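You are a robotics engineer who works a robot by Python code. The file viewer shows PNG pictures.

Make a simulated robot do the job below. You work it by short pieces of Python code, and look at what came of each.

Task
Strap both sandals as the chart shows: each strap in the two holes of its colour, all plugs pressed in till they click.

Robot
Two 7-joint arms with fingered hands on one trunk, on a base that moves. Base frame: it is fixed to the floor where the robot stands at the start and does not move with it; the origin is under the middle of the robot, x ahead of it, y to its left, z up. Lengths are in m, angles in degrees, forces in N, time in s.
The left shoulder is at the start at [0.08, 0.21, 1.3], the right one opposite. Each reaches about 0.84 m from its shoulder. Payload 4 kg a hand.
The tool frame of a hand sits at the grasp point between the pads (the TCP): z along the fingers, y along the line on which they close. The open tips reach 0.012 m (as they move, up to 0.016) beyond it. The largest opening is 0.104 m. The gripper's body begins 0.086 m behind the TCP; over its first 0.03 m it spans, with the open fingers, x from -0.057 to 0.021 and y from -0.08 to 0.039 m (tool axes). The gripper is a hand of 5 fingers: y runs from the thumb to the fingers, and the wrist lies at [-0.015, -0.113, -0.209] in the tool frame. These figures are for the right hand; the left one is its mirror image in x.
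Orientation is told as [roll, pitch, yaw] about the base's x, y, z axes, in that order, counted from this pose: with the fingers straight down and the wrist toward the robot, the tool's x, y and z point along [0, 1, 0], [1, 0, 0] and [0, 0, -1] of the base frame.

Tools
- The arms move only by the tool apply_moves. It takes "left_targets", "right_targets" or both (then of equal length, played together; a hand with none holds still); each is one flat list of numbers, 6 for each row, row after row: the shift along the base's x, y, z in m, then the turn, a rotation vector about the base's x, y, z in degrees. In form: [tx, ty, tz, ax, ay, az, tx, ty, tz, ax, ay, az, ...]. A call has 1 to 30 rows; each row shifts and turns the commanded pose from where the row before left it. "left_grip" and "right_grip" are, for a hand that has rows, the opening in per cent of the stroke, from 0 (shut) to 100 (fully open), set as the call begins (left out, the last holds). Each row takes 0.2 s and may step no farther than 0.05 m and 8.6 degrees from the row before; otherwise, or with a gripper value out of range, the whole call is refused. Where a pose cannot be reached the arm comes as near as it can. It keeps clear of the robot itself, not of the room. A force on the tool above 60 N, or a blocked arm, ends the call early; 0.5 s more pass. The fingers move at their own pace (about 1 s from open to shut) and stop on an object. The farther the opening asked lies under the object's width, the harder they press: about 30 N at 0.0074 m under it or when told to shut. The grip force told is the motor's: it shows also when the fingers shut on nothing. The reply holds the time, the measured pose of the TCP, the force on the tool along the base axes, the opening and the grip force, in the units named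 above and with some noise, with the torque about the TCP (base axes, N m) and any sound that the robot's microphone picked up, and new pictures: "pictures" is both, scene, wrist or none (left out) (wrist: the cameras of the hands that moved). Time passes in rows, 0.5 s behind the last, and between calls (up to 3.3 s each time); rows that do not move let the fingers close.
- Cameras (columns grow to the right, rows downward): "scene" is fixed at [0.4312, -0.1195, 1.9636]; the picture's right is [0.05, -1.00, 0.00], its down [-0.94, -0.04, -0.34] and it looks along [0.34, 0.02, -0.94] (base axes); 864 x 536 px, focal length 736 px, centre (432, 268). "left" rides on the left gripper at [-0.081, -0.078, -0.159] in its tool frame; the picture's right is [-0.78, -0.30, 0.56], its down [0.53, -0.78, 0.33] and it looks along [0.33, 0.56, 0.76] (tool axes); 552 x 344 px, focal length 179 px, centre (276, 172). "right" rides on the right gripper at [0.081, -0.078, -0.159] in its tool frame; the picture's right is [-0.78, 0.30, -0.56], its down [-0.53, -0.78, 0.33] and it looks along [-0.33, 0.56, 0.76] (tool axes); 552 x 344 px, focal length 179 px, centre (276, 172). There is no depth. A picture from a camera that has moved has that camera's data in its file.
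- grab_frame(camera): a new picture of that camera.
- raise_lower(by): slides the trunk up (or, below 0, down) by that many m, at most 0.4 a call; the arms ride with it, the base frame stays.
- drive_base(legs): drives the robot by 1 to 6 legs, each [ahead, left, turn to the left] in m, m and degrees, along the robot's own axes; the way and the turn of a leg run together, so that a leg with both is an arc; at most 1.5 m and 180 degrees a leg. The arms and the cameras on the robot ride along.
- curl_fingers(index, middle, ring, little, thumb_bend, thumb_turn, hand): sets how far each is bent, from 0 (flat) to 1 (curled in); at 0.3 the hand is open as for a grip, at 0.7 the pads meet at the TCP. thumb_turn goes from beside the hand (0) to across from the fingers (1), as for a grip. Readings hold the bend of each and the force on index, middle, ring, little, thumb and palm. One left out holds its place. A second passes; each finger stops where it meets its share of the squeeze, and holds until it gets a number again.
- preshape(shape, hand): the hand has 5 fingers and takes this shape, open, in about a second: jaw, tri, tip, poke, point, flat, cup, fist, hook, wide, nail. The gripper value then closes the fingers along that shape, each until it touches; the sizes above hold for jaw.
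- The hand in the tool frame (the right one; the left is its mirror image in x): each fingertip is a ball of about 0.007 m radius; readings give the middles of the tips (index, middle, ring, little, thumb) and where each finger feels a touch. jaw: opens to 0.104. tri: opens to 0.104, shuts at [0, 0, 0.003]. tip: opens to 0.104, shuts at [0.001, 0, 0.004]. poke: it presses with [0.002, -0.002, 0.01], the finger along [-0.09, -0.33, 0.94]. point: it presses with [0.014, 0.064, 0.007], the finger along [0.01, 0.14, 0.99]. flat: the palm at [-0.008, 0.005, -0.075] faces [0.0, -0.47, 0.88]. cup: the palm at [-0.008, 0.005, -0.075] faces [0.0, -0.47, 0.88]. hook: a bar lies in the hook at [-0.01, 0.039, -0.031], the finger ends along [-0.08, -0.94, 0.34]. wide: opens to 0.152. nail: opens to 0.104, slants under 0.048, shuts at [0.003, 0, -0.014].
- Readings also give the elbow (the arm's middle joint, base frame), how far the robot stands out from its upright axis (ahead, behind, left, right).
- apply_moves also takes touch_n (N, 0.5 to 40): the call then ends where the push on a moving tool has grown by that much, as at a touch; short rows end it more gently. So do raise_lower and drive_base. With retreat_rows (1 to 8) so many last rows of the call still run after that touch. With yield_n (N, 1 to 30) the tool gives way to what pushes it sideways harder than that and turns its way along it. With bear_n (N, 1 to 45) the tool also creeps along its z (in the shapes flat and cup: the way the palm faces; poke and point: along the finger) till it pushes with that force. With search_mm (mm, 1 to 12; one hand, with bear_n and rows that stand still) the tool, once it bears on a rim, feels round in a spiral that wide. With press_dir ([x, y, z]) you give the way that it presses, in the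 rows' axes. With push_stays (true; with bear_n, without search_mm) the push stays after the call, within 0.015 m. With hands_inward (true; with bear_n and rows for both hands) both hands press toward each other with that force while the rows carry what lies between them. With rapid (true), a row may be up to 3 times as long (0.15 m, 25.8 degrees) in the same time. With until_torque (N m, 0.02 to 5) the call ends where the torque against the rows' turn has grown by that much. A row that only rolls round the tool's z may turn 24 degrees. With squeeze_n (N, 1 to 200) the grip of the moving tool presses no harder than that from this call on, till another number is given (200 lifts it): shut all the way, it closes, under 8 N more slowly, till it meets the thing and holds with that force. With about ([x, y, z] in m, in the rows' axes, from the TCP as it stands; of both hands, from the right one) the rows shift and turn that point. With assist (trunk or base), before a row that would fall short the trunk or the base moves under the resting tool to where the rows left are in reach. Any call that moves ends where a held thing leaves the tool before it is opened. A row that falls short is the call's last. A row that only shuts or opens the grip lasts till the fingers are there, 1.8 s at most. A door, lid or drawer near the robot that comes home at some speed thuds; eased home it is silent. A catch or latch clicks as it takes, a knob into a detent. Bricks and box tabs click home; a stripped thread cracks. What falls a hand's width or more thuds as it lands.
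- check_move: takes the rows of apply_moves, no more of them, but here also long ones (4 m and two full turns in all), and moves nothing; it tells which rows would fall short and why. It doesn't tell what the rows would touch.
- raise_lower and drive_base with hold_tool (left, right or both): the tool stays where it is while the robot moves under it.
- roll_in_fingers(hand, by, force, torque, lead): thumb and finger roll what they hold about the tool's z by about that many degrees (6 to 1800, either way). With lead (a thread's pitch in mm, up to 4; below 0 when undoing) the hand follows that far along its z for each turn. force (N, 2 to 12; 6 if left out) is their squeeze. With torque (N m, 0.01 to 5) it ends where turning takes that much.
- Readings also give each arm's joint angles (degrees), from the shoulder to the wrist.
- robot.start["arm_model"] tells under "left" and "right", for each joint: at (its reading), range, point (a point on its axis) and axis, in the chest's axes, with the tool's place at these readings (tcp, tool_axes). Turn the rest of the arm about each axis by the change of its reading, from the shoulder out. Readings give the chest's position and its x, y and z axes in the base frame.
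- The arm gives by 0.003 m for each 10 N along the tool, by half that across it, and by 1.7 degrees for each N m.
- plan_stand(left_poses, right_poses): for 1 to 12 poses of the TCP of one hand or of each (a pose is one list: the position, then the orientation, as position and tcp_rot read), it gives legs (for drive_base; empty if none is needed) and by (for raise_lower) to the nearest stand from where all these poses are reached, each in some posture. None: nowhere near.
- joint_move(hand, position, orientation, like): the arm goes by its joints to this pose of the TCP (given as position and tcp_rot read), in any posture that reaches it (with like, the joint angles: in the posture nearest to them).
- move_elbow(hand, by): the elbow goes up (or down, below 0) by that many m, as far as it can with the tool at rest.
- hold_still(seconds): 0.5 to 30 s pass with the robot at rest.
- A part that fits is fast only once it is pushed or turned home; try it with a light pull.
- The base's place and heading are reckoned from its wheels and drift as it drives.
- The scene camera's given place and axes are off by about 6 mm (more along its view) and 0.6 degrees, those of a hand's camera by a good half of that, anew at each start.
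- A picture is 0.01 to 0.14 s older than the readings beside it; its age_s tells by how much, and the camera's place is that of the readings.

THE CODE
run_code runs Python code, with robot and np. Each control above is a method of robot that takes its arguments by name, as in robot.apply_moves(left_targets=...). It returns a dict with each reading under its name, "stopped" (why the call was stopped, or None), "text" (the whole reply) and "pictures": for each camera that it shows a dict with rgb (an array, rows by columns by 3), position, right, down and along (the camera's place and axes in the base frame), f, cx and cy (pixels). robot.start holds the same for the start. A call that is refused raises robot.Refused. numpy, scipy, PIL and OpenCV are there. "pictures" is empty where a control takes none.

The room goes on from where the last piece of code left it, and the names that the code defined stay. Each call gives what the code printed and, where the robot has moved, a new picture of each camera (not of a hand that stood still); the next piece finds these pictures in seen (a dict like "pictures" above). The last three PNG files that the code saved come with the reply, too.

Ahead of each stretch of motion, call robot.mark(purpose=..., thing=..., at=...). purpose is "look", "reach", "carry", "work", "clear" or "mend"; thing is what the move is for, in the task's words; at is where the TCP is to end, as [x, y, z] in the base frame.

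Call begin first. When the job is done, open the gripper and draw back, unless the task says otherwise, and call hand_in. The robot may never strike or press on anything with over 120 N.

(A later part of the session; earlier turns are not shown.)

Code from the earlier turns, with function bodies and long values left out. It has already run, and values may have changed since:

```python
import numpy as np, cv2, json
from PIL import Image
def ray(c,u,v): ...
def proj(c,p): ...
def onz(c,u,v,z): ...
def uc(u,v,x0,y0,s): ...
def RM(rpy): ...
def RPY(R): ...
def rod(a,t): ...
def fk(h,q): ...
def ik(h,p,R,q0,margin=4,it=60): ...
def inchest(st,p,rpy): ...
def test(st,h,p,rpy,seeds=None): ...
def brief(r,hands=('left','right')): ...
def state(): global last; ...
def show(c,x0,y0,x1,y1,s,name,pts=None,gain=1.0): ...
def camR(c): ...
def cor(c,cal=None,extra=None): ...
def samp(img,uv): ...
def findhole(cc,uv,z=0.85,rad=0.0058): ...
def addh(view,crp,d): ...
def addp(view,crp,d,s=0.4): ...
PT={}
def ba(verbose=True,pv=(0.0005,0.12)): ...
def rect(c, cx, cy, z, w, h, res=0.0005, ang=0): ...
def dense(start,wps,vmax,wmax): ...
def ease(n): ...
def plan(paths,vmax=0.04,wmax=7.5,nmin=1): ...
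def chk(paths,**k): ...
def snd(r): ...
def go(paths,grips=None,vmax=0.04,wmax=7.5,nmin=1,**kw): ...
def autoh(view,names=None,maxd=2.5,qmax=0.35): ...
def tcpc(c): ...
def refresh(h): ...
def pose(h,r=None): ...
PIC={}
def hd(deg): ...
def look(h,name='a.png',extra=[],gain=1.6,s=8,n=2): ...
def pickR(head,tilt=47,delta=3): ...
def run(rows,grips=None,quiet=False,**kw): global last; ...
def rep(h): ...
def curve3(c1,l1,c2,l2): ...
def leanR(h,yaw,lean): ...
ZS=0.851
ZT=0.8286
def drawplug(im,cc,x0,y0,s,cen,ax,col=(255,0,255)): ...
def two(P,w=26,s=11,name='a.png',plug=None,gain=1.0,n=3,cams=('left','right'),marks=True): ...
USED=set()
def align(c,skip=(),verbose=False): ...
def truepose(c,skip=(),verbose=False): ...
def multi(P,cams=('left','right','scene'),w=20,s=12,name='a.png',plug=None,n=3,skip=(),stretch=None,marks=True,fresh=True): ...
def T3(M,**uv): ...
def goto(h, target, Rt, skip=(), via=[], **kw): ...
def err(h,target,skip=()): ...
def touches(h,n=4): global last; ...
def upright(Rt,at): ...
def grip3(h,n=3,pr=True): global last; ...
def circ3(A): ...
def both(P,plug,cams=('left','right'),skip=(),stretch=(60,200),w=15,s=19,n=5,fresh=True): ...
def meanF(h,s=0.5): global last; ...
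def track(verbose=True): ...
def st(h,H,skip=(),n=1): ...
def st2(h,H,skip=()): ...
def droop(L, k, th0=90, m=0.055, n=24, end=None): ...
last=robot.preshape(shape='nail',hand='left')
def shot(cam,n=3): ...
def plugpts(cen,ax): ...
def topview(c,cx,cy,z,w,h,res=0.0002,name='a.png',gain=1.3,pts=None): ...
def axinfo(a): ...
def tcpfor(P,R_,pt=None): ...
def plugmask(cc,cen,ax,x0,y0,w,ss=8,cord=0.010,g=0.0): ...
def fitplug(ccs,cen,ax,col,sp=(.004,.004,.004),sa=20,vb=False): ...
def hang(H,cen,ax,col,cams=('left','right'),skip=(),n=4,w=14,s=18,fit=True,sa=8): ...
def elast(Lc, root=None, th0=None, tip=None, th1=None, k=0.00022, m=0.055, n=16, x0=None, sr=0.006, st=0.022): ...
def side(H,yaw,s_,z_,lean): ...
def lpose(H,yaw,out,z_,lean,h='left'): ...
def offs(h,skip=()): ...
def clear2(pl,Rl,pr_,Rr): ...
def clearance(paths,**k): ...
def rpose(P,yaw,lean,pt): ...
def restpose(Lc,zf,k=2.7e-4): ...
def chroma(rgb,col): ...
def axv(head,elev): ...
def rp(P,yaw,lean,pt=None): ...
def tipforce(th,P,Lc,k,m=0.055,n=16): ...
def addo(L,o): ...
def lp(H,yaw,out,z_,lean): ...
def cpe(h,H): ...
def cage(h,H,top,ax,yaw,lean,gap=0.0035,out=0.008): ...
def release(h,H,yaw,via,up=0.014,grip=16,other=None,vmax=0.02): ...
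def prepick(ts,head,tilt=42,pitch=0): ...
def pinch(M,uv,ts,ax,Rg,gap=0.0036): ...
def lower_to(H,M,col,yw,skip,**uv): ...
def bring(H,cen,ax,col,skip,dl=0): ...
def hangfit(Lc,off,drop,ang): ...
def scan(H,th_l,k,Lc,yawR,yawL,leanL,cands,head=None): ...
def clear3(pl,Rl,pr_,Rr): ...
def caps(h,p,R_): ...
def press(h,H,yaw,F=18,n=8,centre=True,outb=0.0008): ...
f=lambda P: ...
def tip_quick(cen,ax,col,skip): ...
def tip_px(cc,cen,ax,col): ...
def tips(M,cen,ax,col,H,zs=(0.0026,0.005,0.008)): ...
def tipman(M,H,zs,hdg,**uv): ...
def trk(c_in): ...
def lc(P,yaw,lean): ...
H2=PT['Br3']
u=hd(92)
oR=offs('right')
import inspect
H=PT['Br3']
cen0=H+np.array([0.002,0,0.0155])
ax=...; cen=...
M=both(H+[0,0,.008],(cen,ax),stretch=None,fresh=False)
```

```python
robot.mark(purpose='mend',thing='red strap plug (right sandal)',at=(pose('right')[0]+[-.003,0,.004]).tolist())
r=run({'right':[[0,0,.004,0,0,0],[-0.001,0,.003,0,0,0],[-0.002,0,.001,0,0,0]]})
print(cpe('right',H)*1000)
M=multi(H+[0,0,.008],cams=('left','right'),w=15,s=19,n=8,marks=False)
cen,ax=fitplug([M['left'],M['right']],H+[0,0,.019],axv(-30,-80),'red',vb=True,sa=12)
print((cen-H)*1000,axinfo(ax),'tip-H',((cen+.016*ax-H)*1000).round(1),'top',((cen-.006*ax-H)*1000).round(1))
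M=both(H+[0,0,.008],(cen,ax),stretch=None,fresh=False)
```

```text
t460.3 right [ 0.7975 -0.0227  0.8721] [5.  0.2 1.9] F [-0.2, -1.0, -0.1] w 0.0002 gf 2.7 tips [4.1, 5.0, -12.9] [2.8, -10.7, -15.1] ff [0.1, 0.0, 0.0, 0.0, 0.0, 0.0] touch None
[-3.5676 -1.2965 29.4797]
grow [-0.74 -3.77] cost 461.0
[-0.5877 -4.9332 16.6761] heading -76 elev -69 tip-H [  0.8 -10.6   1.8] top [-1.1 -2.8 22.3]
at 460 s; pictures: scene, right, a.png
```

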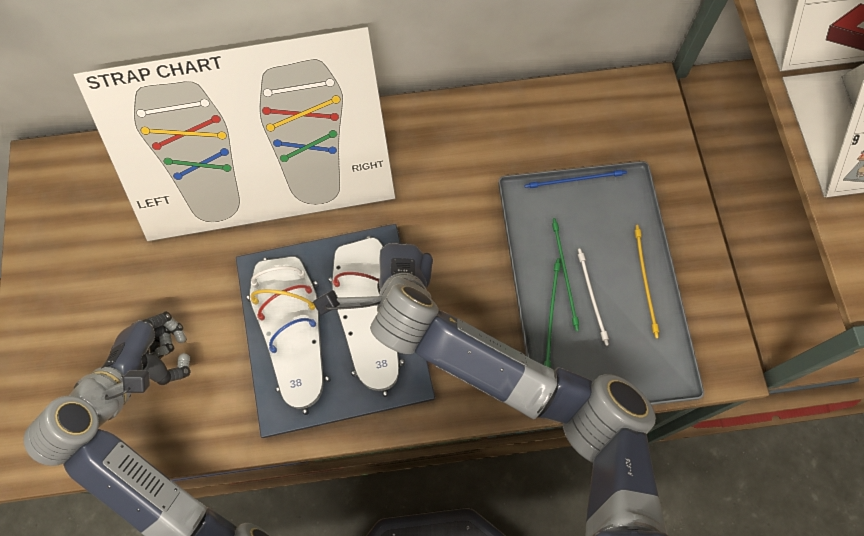

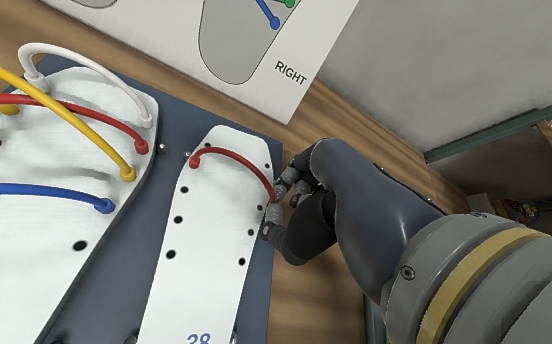

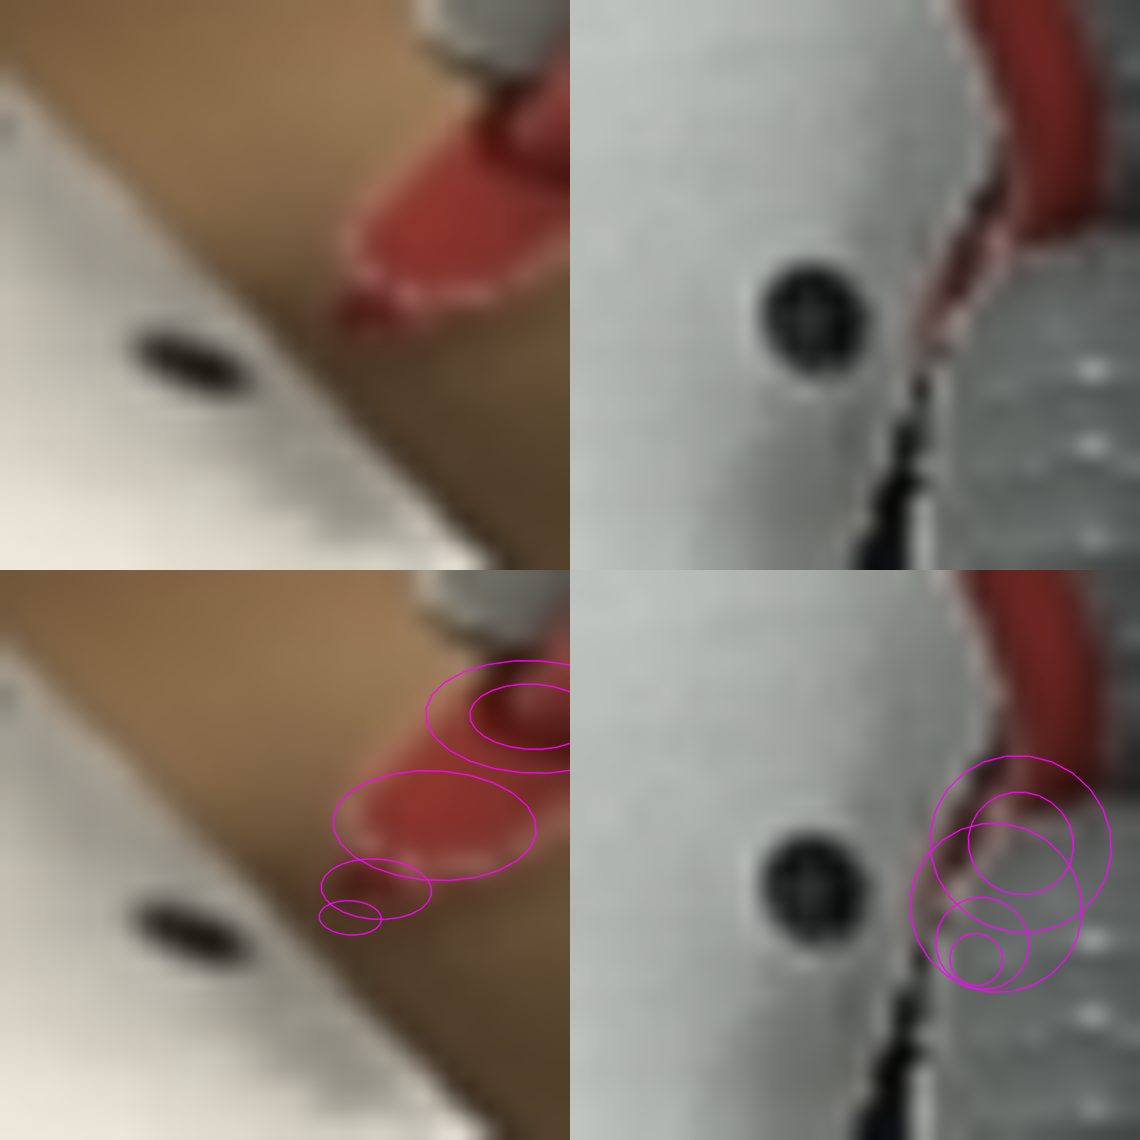

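```python
M=multi(H+[0,-.004,.016],cams=('left','right'),w=18,s=18,n=10,marks=False)
print(M['left']['position'],M['right']['position'],M['left']['crop'],M['right']['crop'])
cp=H+cpe('right',H);print((cp-H)*1000)
im=np.array(Image.open('a.png'))
for h in ('left','right'):
    x0,y0,s=M[h]['crop'];u=(proj(M[h],cp)-[x0,y0]+.5)*s;cv2.drawMarker(im,(int(u[0])+M[h]['off'],int(u[1])),(0,255,0),cv2.MARKER_CROSS,15,1)
    u=(proj(M[h],H)-[x0,y0]+.5)*s;cv2.drawMarker(im,(int(u[0])+M[h]['off'],int(u[1])),(0,255,0),cv2.MARKER_CROSS,15,1)
Image.fromarray(np.clip(im*1.35,0,255).astype(np.uint8)).save('a.png')
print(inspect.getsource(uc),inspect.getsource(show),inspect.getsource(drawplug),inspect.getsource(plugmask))
```

```text
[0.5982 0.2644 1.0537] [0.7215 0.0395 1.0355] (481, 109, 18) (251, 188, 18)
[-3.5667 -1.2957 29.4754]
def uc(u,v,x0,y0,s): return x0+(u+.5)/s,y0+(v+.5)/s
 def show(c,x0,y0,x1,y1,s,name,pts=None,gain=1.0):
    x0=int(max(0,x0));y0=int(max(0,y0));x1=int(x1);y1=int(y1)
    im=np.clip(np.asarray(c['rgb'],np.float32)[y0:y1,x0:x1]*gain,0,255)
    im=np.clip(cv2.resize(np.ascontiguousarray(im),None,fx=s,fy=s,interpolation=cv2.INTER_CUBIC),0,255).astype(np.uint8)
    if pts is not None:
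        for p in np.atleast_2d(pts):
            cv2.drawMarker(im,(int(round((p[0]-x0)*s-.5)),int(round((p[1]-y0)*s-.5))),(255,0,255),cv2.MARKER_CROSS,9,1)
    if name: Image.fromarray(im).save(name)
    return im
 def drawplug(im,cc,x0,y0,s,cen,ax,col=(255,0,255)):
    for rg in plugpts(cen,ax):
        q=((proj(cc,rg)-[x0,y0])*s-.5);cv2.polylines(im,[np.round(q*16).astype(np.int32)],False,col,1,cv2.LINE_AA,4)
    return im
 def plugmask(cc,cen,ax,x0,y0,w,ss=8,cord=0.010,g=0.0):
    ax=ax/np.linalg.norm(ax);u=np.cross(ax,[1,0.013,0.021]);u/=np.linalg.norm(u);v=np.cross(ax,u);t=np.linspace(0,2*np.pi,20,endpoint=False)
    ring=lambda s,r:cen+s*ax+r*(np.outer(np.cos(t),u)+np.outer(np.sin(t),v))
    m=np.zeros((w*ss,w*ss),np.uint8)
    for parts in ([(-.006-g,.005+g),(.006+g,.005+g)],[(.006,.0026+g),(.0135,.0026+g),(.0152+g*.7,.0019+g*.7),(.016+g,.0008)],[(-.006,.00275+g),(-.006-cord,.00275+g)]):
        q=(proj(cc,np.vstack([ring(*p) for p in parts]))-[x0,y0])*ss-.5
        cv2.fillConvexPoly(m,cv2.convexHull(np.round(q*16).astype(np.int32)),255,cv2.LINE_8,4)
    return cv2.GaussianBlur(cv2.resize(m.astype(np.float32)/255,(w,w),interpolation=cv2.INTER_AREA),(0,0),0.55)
at 460 s; pictures: a.png
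```

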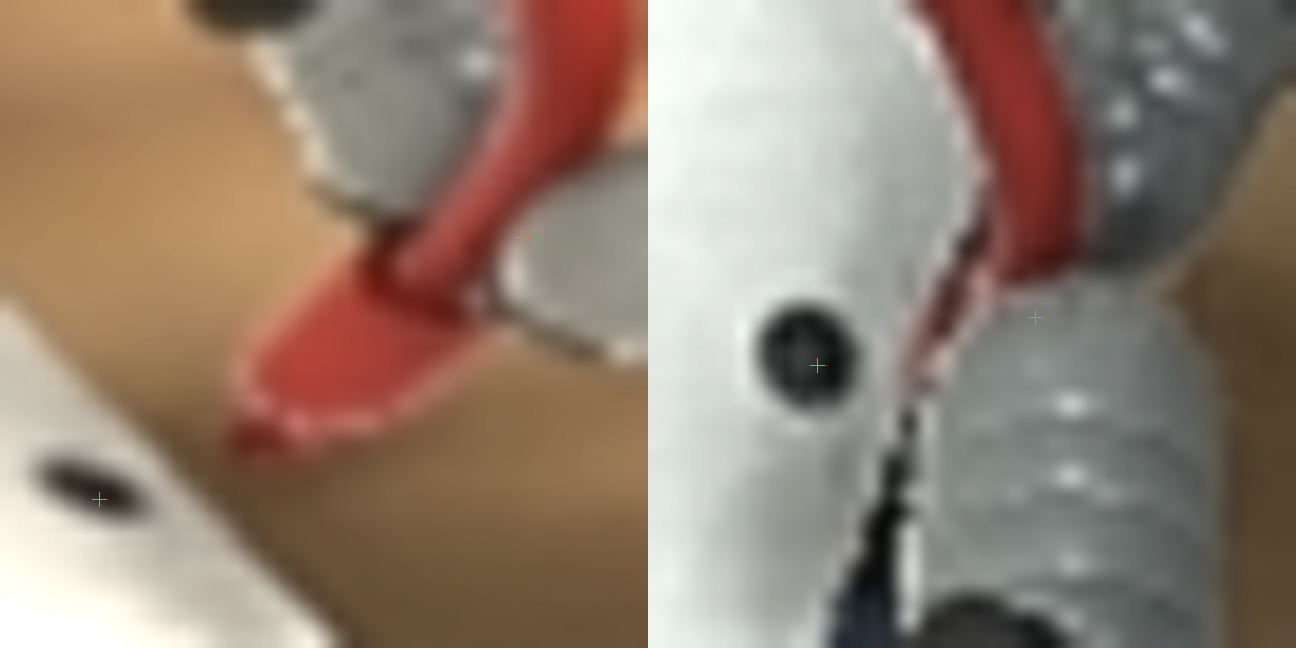

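```python
cl=M['left'];cr=M['right']
o,dtop=ray(cl,*uc(425,275,*cl['crop']));o,dtip=ray(cl,*uc(238,452,*cl['crop']));o,dc=ray(cl,*uc(480,215,*cl['crop']))
q,e=T3(M,left=(485,210),right=(1030,275));print('cord',(q-H)*1000,e)
t0=(cp-o)@dtop
for dt in (-.004,-.002,0,.002,.004,.006):
    top=o+(t0+dt)*dtop
    b=(top-o)@dtip;c_=b*b-((top-o)@(top-o)-.022**2)
    tip=o+(b+np.sqrt(max(c_,0)))*dtip;ax=(tip-top)/np.linalg.norm(tip-top)
    print(dt,'top',((top-H)*1000).round(1),'tip',((tip-H)*1000).round(1),axinfo(ax),'right px top',((proj(cr,top)-cr['crop'][:2])*18+[648,0]).round(),'tip',((proj(cr,tip)-cr['crop'][:2])*18+[648,0]).round())
```

```text
cord [-1.6331 -0.8074 29.4441] [0.0001, 0.0001]
-0.004 top [-5.9  3.9 27.3] tip [-2.8 -3.4  6.8] heading -67 elev -69 right px top [917. 309.] tip [883. 398.]
-0.002 top [-4.9  2.4 26.4] tip [-1.8 -4.7  5.8] heading -67 elev -69 right px top [937. 310.] tip [901. 398.]
0 top [-3.9  1.  25.5] tip [-0.9 -6.1  4.9] heading -67 elev -69 right px top [958. 310.] tip [918. 399.]
0.002 top [-2.9 -0.5 24.6] tip [ 0.1 -7.5  3.9] heading -67 elev -70 right px top [978. 311.] tip [935. 399.]
0.004 top [-1.9 -1.9 23.6] tip [ 1.  -8.9  3. ] heading -68 elev -70 right px top [997. 311.] tip [951. 399.]
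0.006 top [-0.8 -3.4 22.7] tip [  2.  -10.3   2. ] heading -68 elev -70 right px top [1017.  312.] tip [967. 399.]
at 460 s; pictures: none, as the robot has not moved
```

```python
robot.mark(purpose='carry',thing='red strap plug to hole (right sandal)',at=(pose('right')[0]+[-.0015,.0095,.001]).tolist())
r=run({'right':[[-0.0003,0.002,.0015,0,0,0],[-0.0007,0.0045,.0003,0,0,0],[-0.0005,0.003,-.0005,0,0,0]]})
print(cpe('right',H)*1000)
M=multi(H+[0,0,.012],cams=('left','right'),w=18,s=18,n=10,marks=False)
im=np.array(Image.open('a.png'));Image.fromarray(np.clip(im*1.35,0,255).astype(np.uint8)).save('a.png')
```

```text
t461.3 right [ 0.7962 -0.0136  0.8743] [4.9 0.2 2. ] F [-0.4, 0.2, -0.8] w 0.0002 gf 2.8 tips [4.1, 5.0, -12.9] [2.8, -10.7, -15.1] ff [0.0, 0.0, 0.0, 0.0, 0.1, 0.0] touch None
[-5.3986  8.3169 30.6606]
at 461 s; pictures: scene, right, a.png
```

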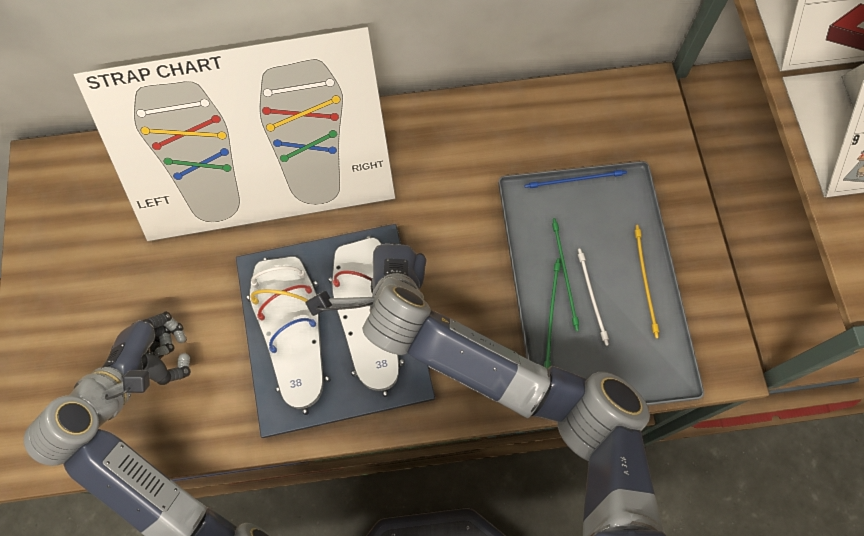

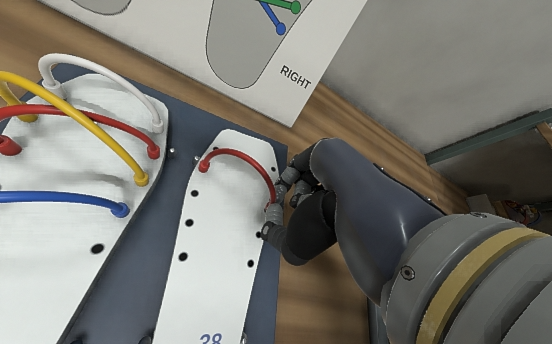

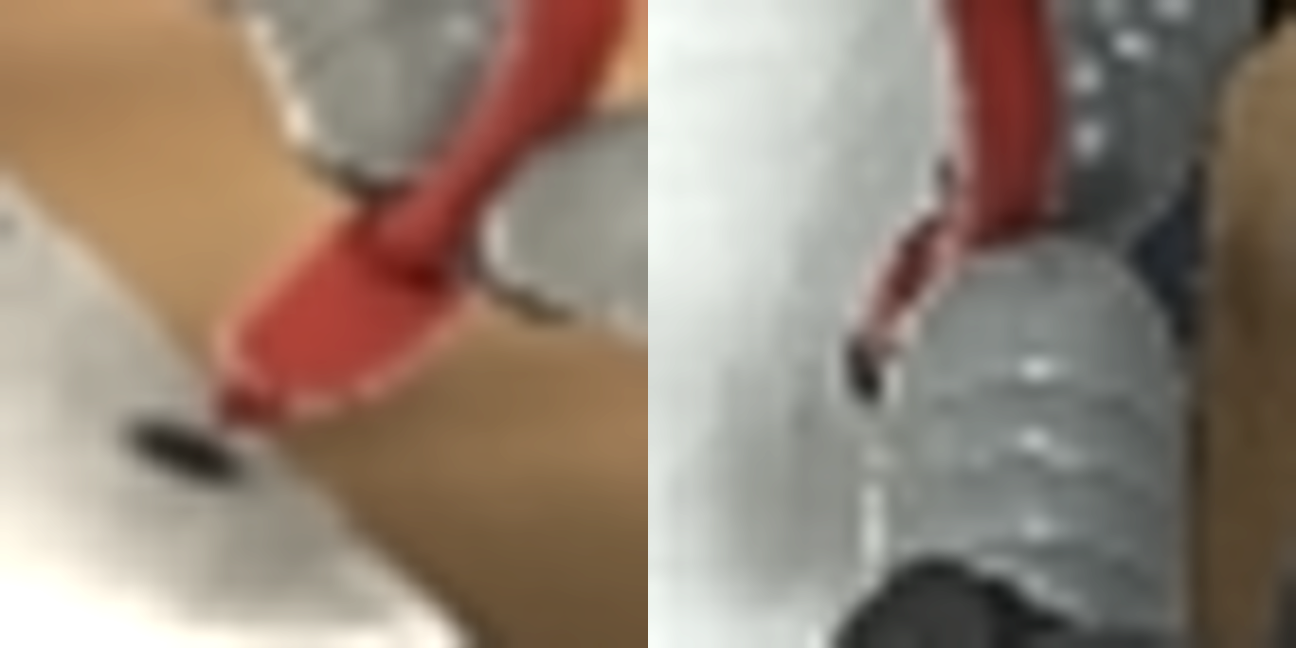

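```python
ax=axv(-68,-70);tip=H+np.array([-.0003,0,.0038]);cen=tip-.016*ax
M=both(H+[0,0,.012],(cen,ax),stretch=(0,190),fresh=False,w=16,s=18)
cl=M['left']
for z in (0,2,4,6): print(z,((proj(cl,H+[0,0,z*1e-3])-cl['crop'][:2])*18).round())
```

```text
0 [149. 416.]
2 [171. 398.]
4 [195. 379.]
6 [218. 361.]
at 461 s; pictures: a.png
```

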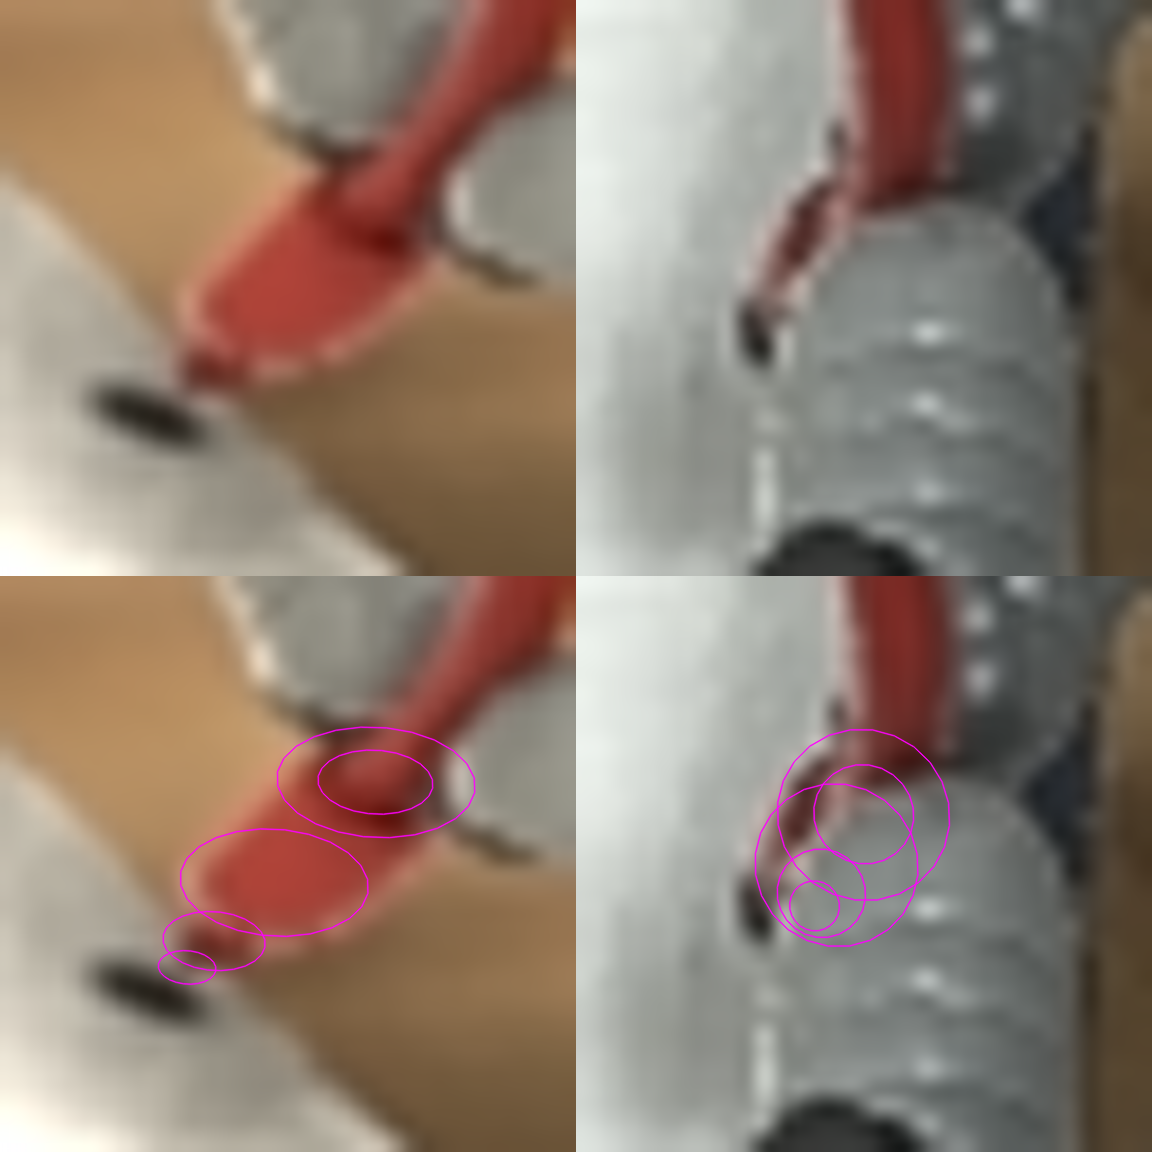

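```python
robot.mark(purpose='carry',thing='red strap plug to hole (right sandal)',at=(pose('right')[0]+[0,.001,-.007]).tolist())
r=run({'right':[[0,0.001,-.0025,0,0,0],[0,0,-.002,0,0,0],[0,0,-.0015,0,0,0],[0,0,-.001,0,0,0]]},touch_n=1.5)
print(cpe('right',H)*1000)
tip=H+np.array([0,0,-.001]);cen=tip-.016*ax
M=both(H+[0,0,.010],(cen,ax),stretch=(0,190),w=16,s=18,n=8)
```

```text
t462.4 right [ 0.7976 -0.0128  0.8662] [4.9 0.1 2.1] F [-0.9, 0.2, 1.5] w 0.0002 gf 2.8 tips [4.1, 5.0, -12.9] [2.8, -10.7, -15.1] ff [0.0, 0.0, 0.0, 0.0, 0.0, 0.0] touch None
[-4.9086  9.3959 24.8097]
at 463 s; pictures: scene, right, a.png
```

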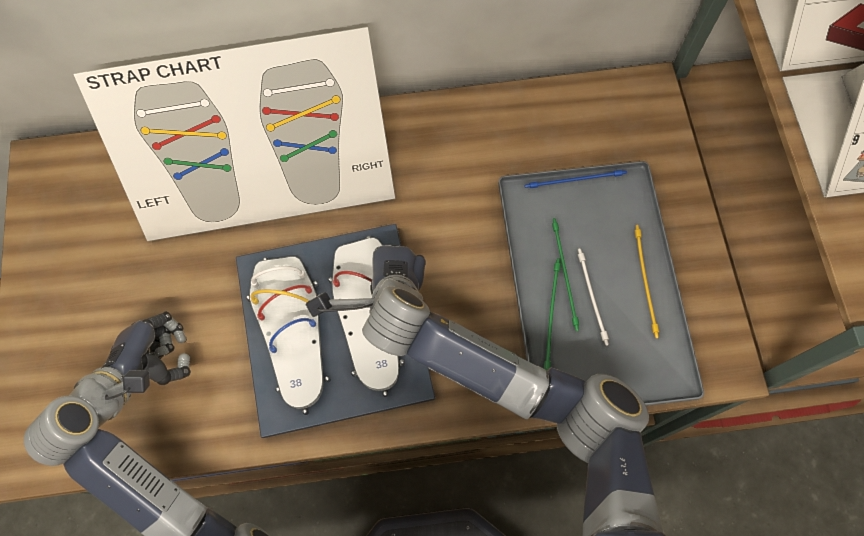

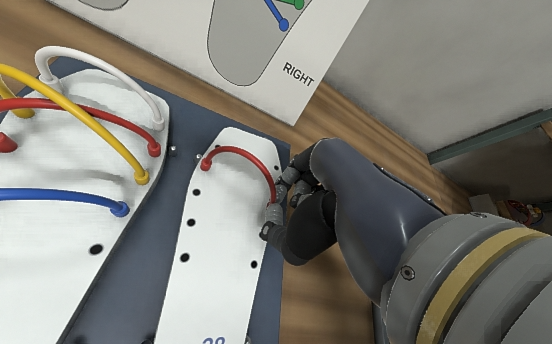

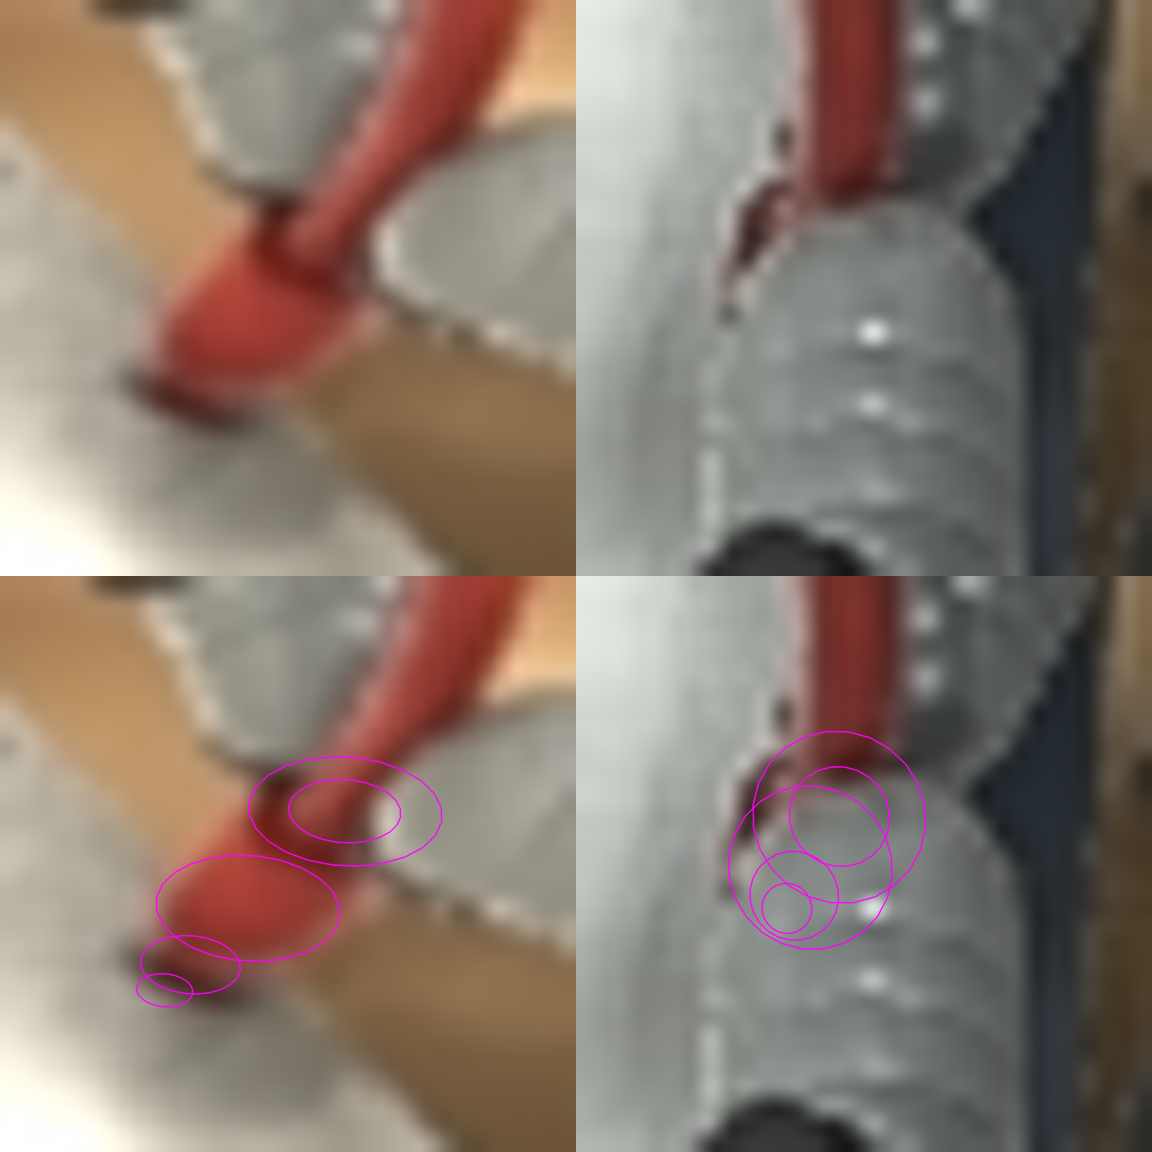

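```python
robot.mark(purpose='work',thing='red strap plug (right sandal): stand upright and press in',at=(pose('right')[0]+[.003,-.0105,-.009]).tolist())
r=run({'right':[[.0008,-.0028,.0008,0,0,0],[.0008,-.0028,.0005,0,0,0],[.0008,-.0028,.0001,0,0,0],[.0006,-.0022,-.0002,0,0,0]]})
print(cpe('right',H)*1000)
ax=axv(0,-90);tip=H+np.array([0,0,-.002]);cen=tip-.016*ax
M=both(H+[0,0,.010],(cen,ax),stretch=(0,190),w=16,s=18,n=8)
```

```text
t463.9 right [ 0.7985 -0.0232  0.8684] [5.  0.2 2.1] F [-0.3, 0.6, 1.4] w 0.0002 gf 2.8 tips [4.1, 5.0, -12.9] [2.8, -10.7, -15.1] ff [0.0, 0.0, 0.1, 0.1, 0.1, 0.1] touch None
[-2.8969 -0.9302 25.8972]
at 464 s; pictures: scene, right, a.png
```

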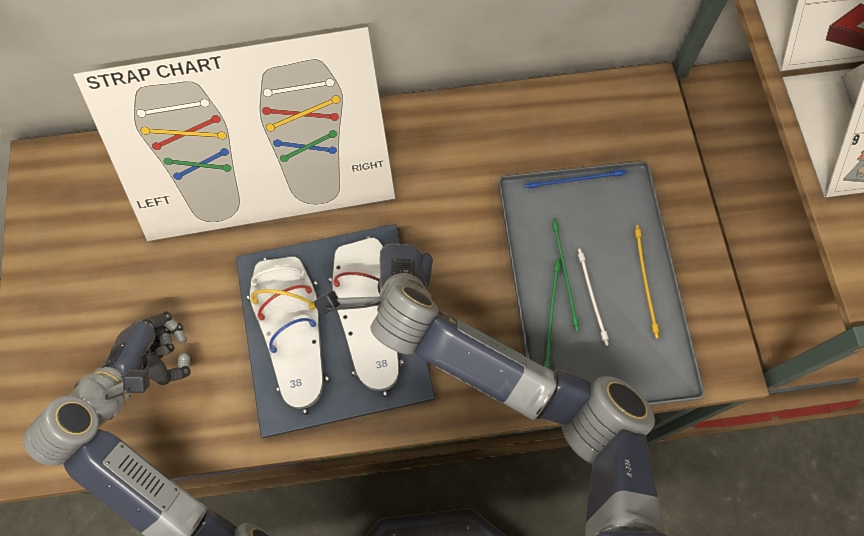

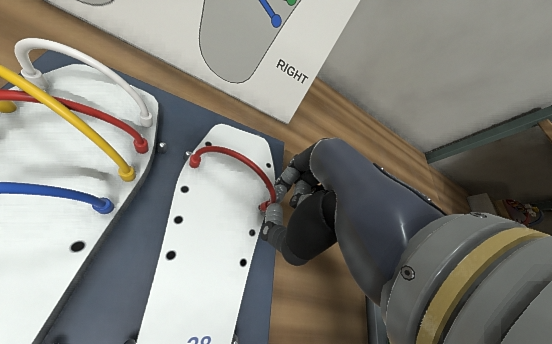

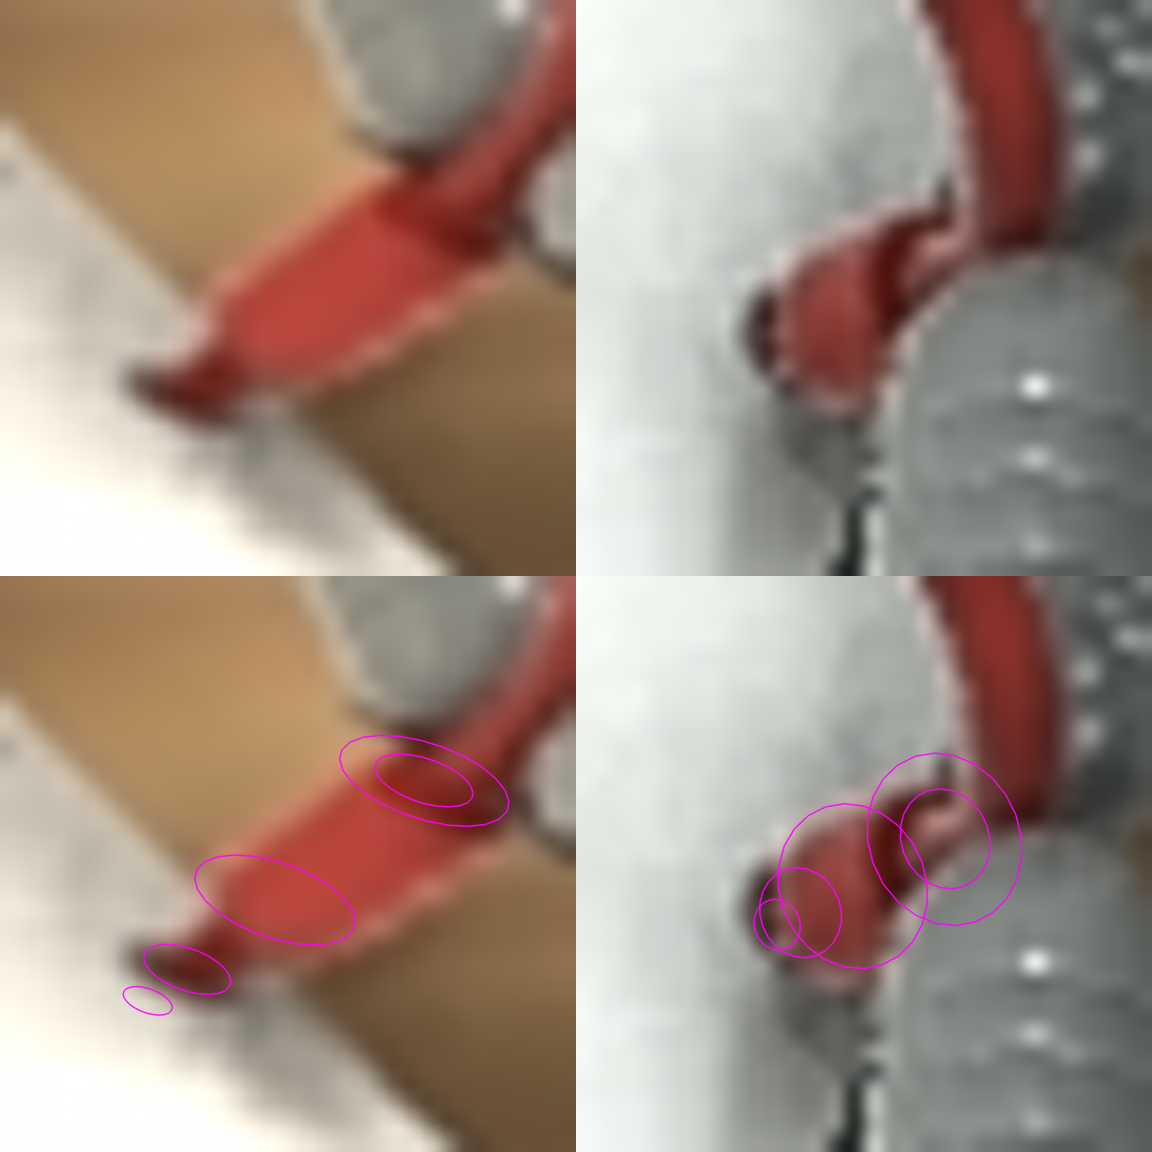

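```python
r=run({'right':[[.0009,0,-.0008,0,0,0]]+[[0]*6]*8},bear_n=18,press_dir=[0,0,-1]);print(cpe('right',H)*1000,last['right_contact_force'])
ax=axv(0,-90);cen=H+[0,0,.006]
M=both(H+[0,0,.008],(cen,ax),stretch=(0,190),w=16,s=14,n=5)
```

```text
t465.8 right [ 0.8032 -0.0215  0.8567] [ 5.4 -0.4  2. ] F [0.19, 0.4, 11.57] w 0.0026 gf 3.1 tips [4.6, 5.3, -14.1] [3.8, -9.4, -17.6] ff [7.3, 0.1, 0.1, 0.0, 0.0, 0.1] touch [[6.7, -0.6, -8.0], None, None, None, None]
   >>  {'heard': 'snap'}
[ 0.868  -0.8861 13.6666] [-0.1, 0.1, 16.3]
at 466 s; pictures: scene, right, a.png
```

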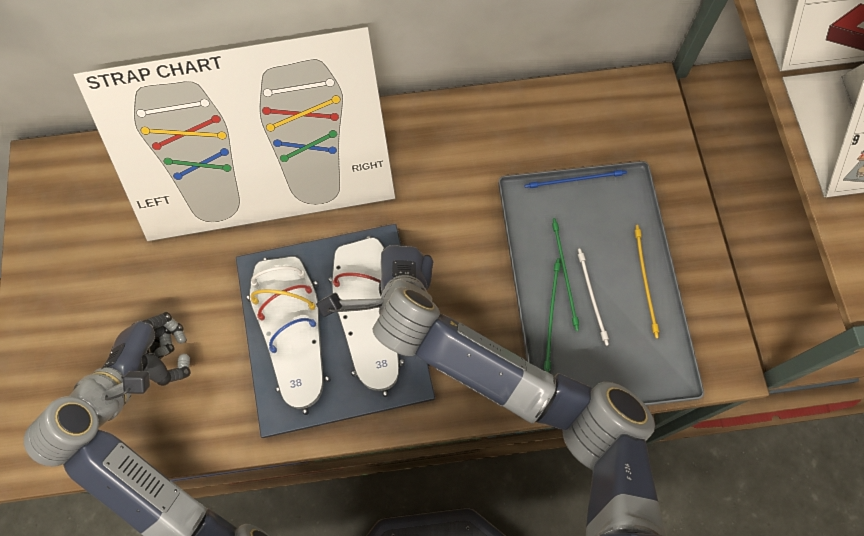

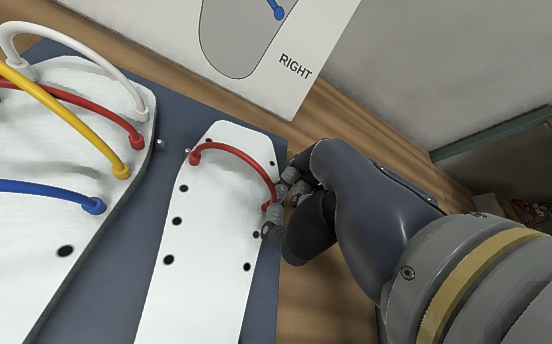

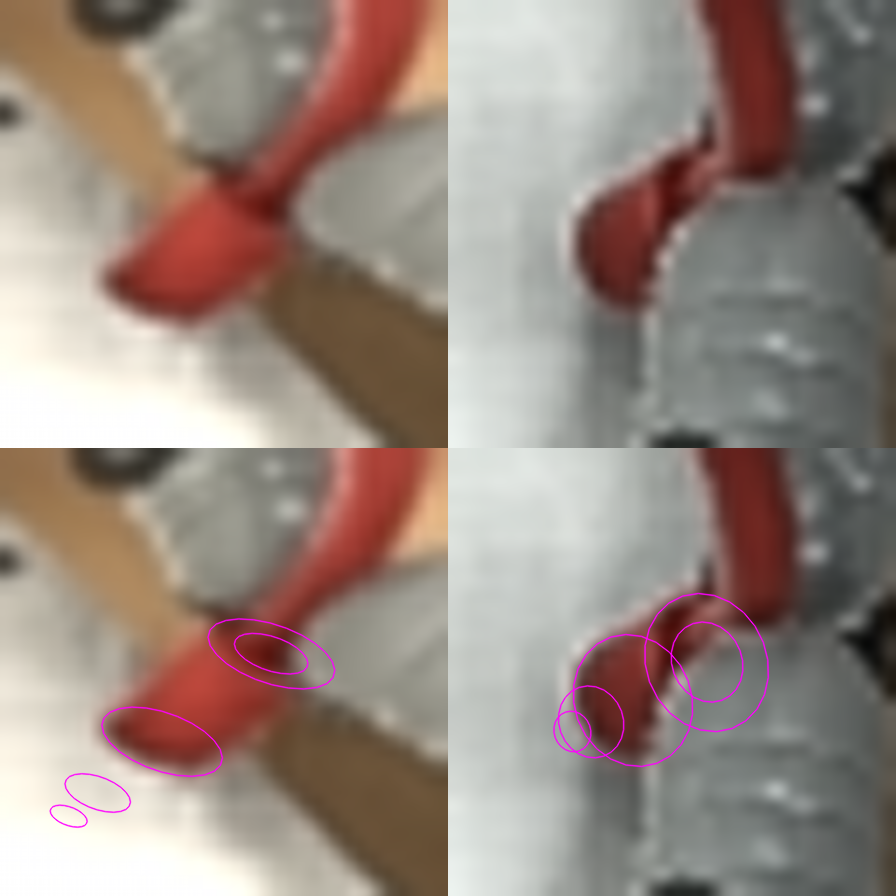

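```python
c,_=shot('scene',8);cs=cor(c);TV=topview(c,0.87,-0.33,ZT+.001,0.26,0.24,res=0.00025)
```

```text
at 466 s; pictures: a.png
```

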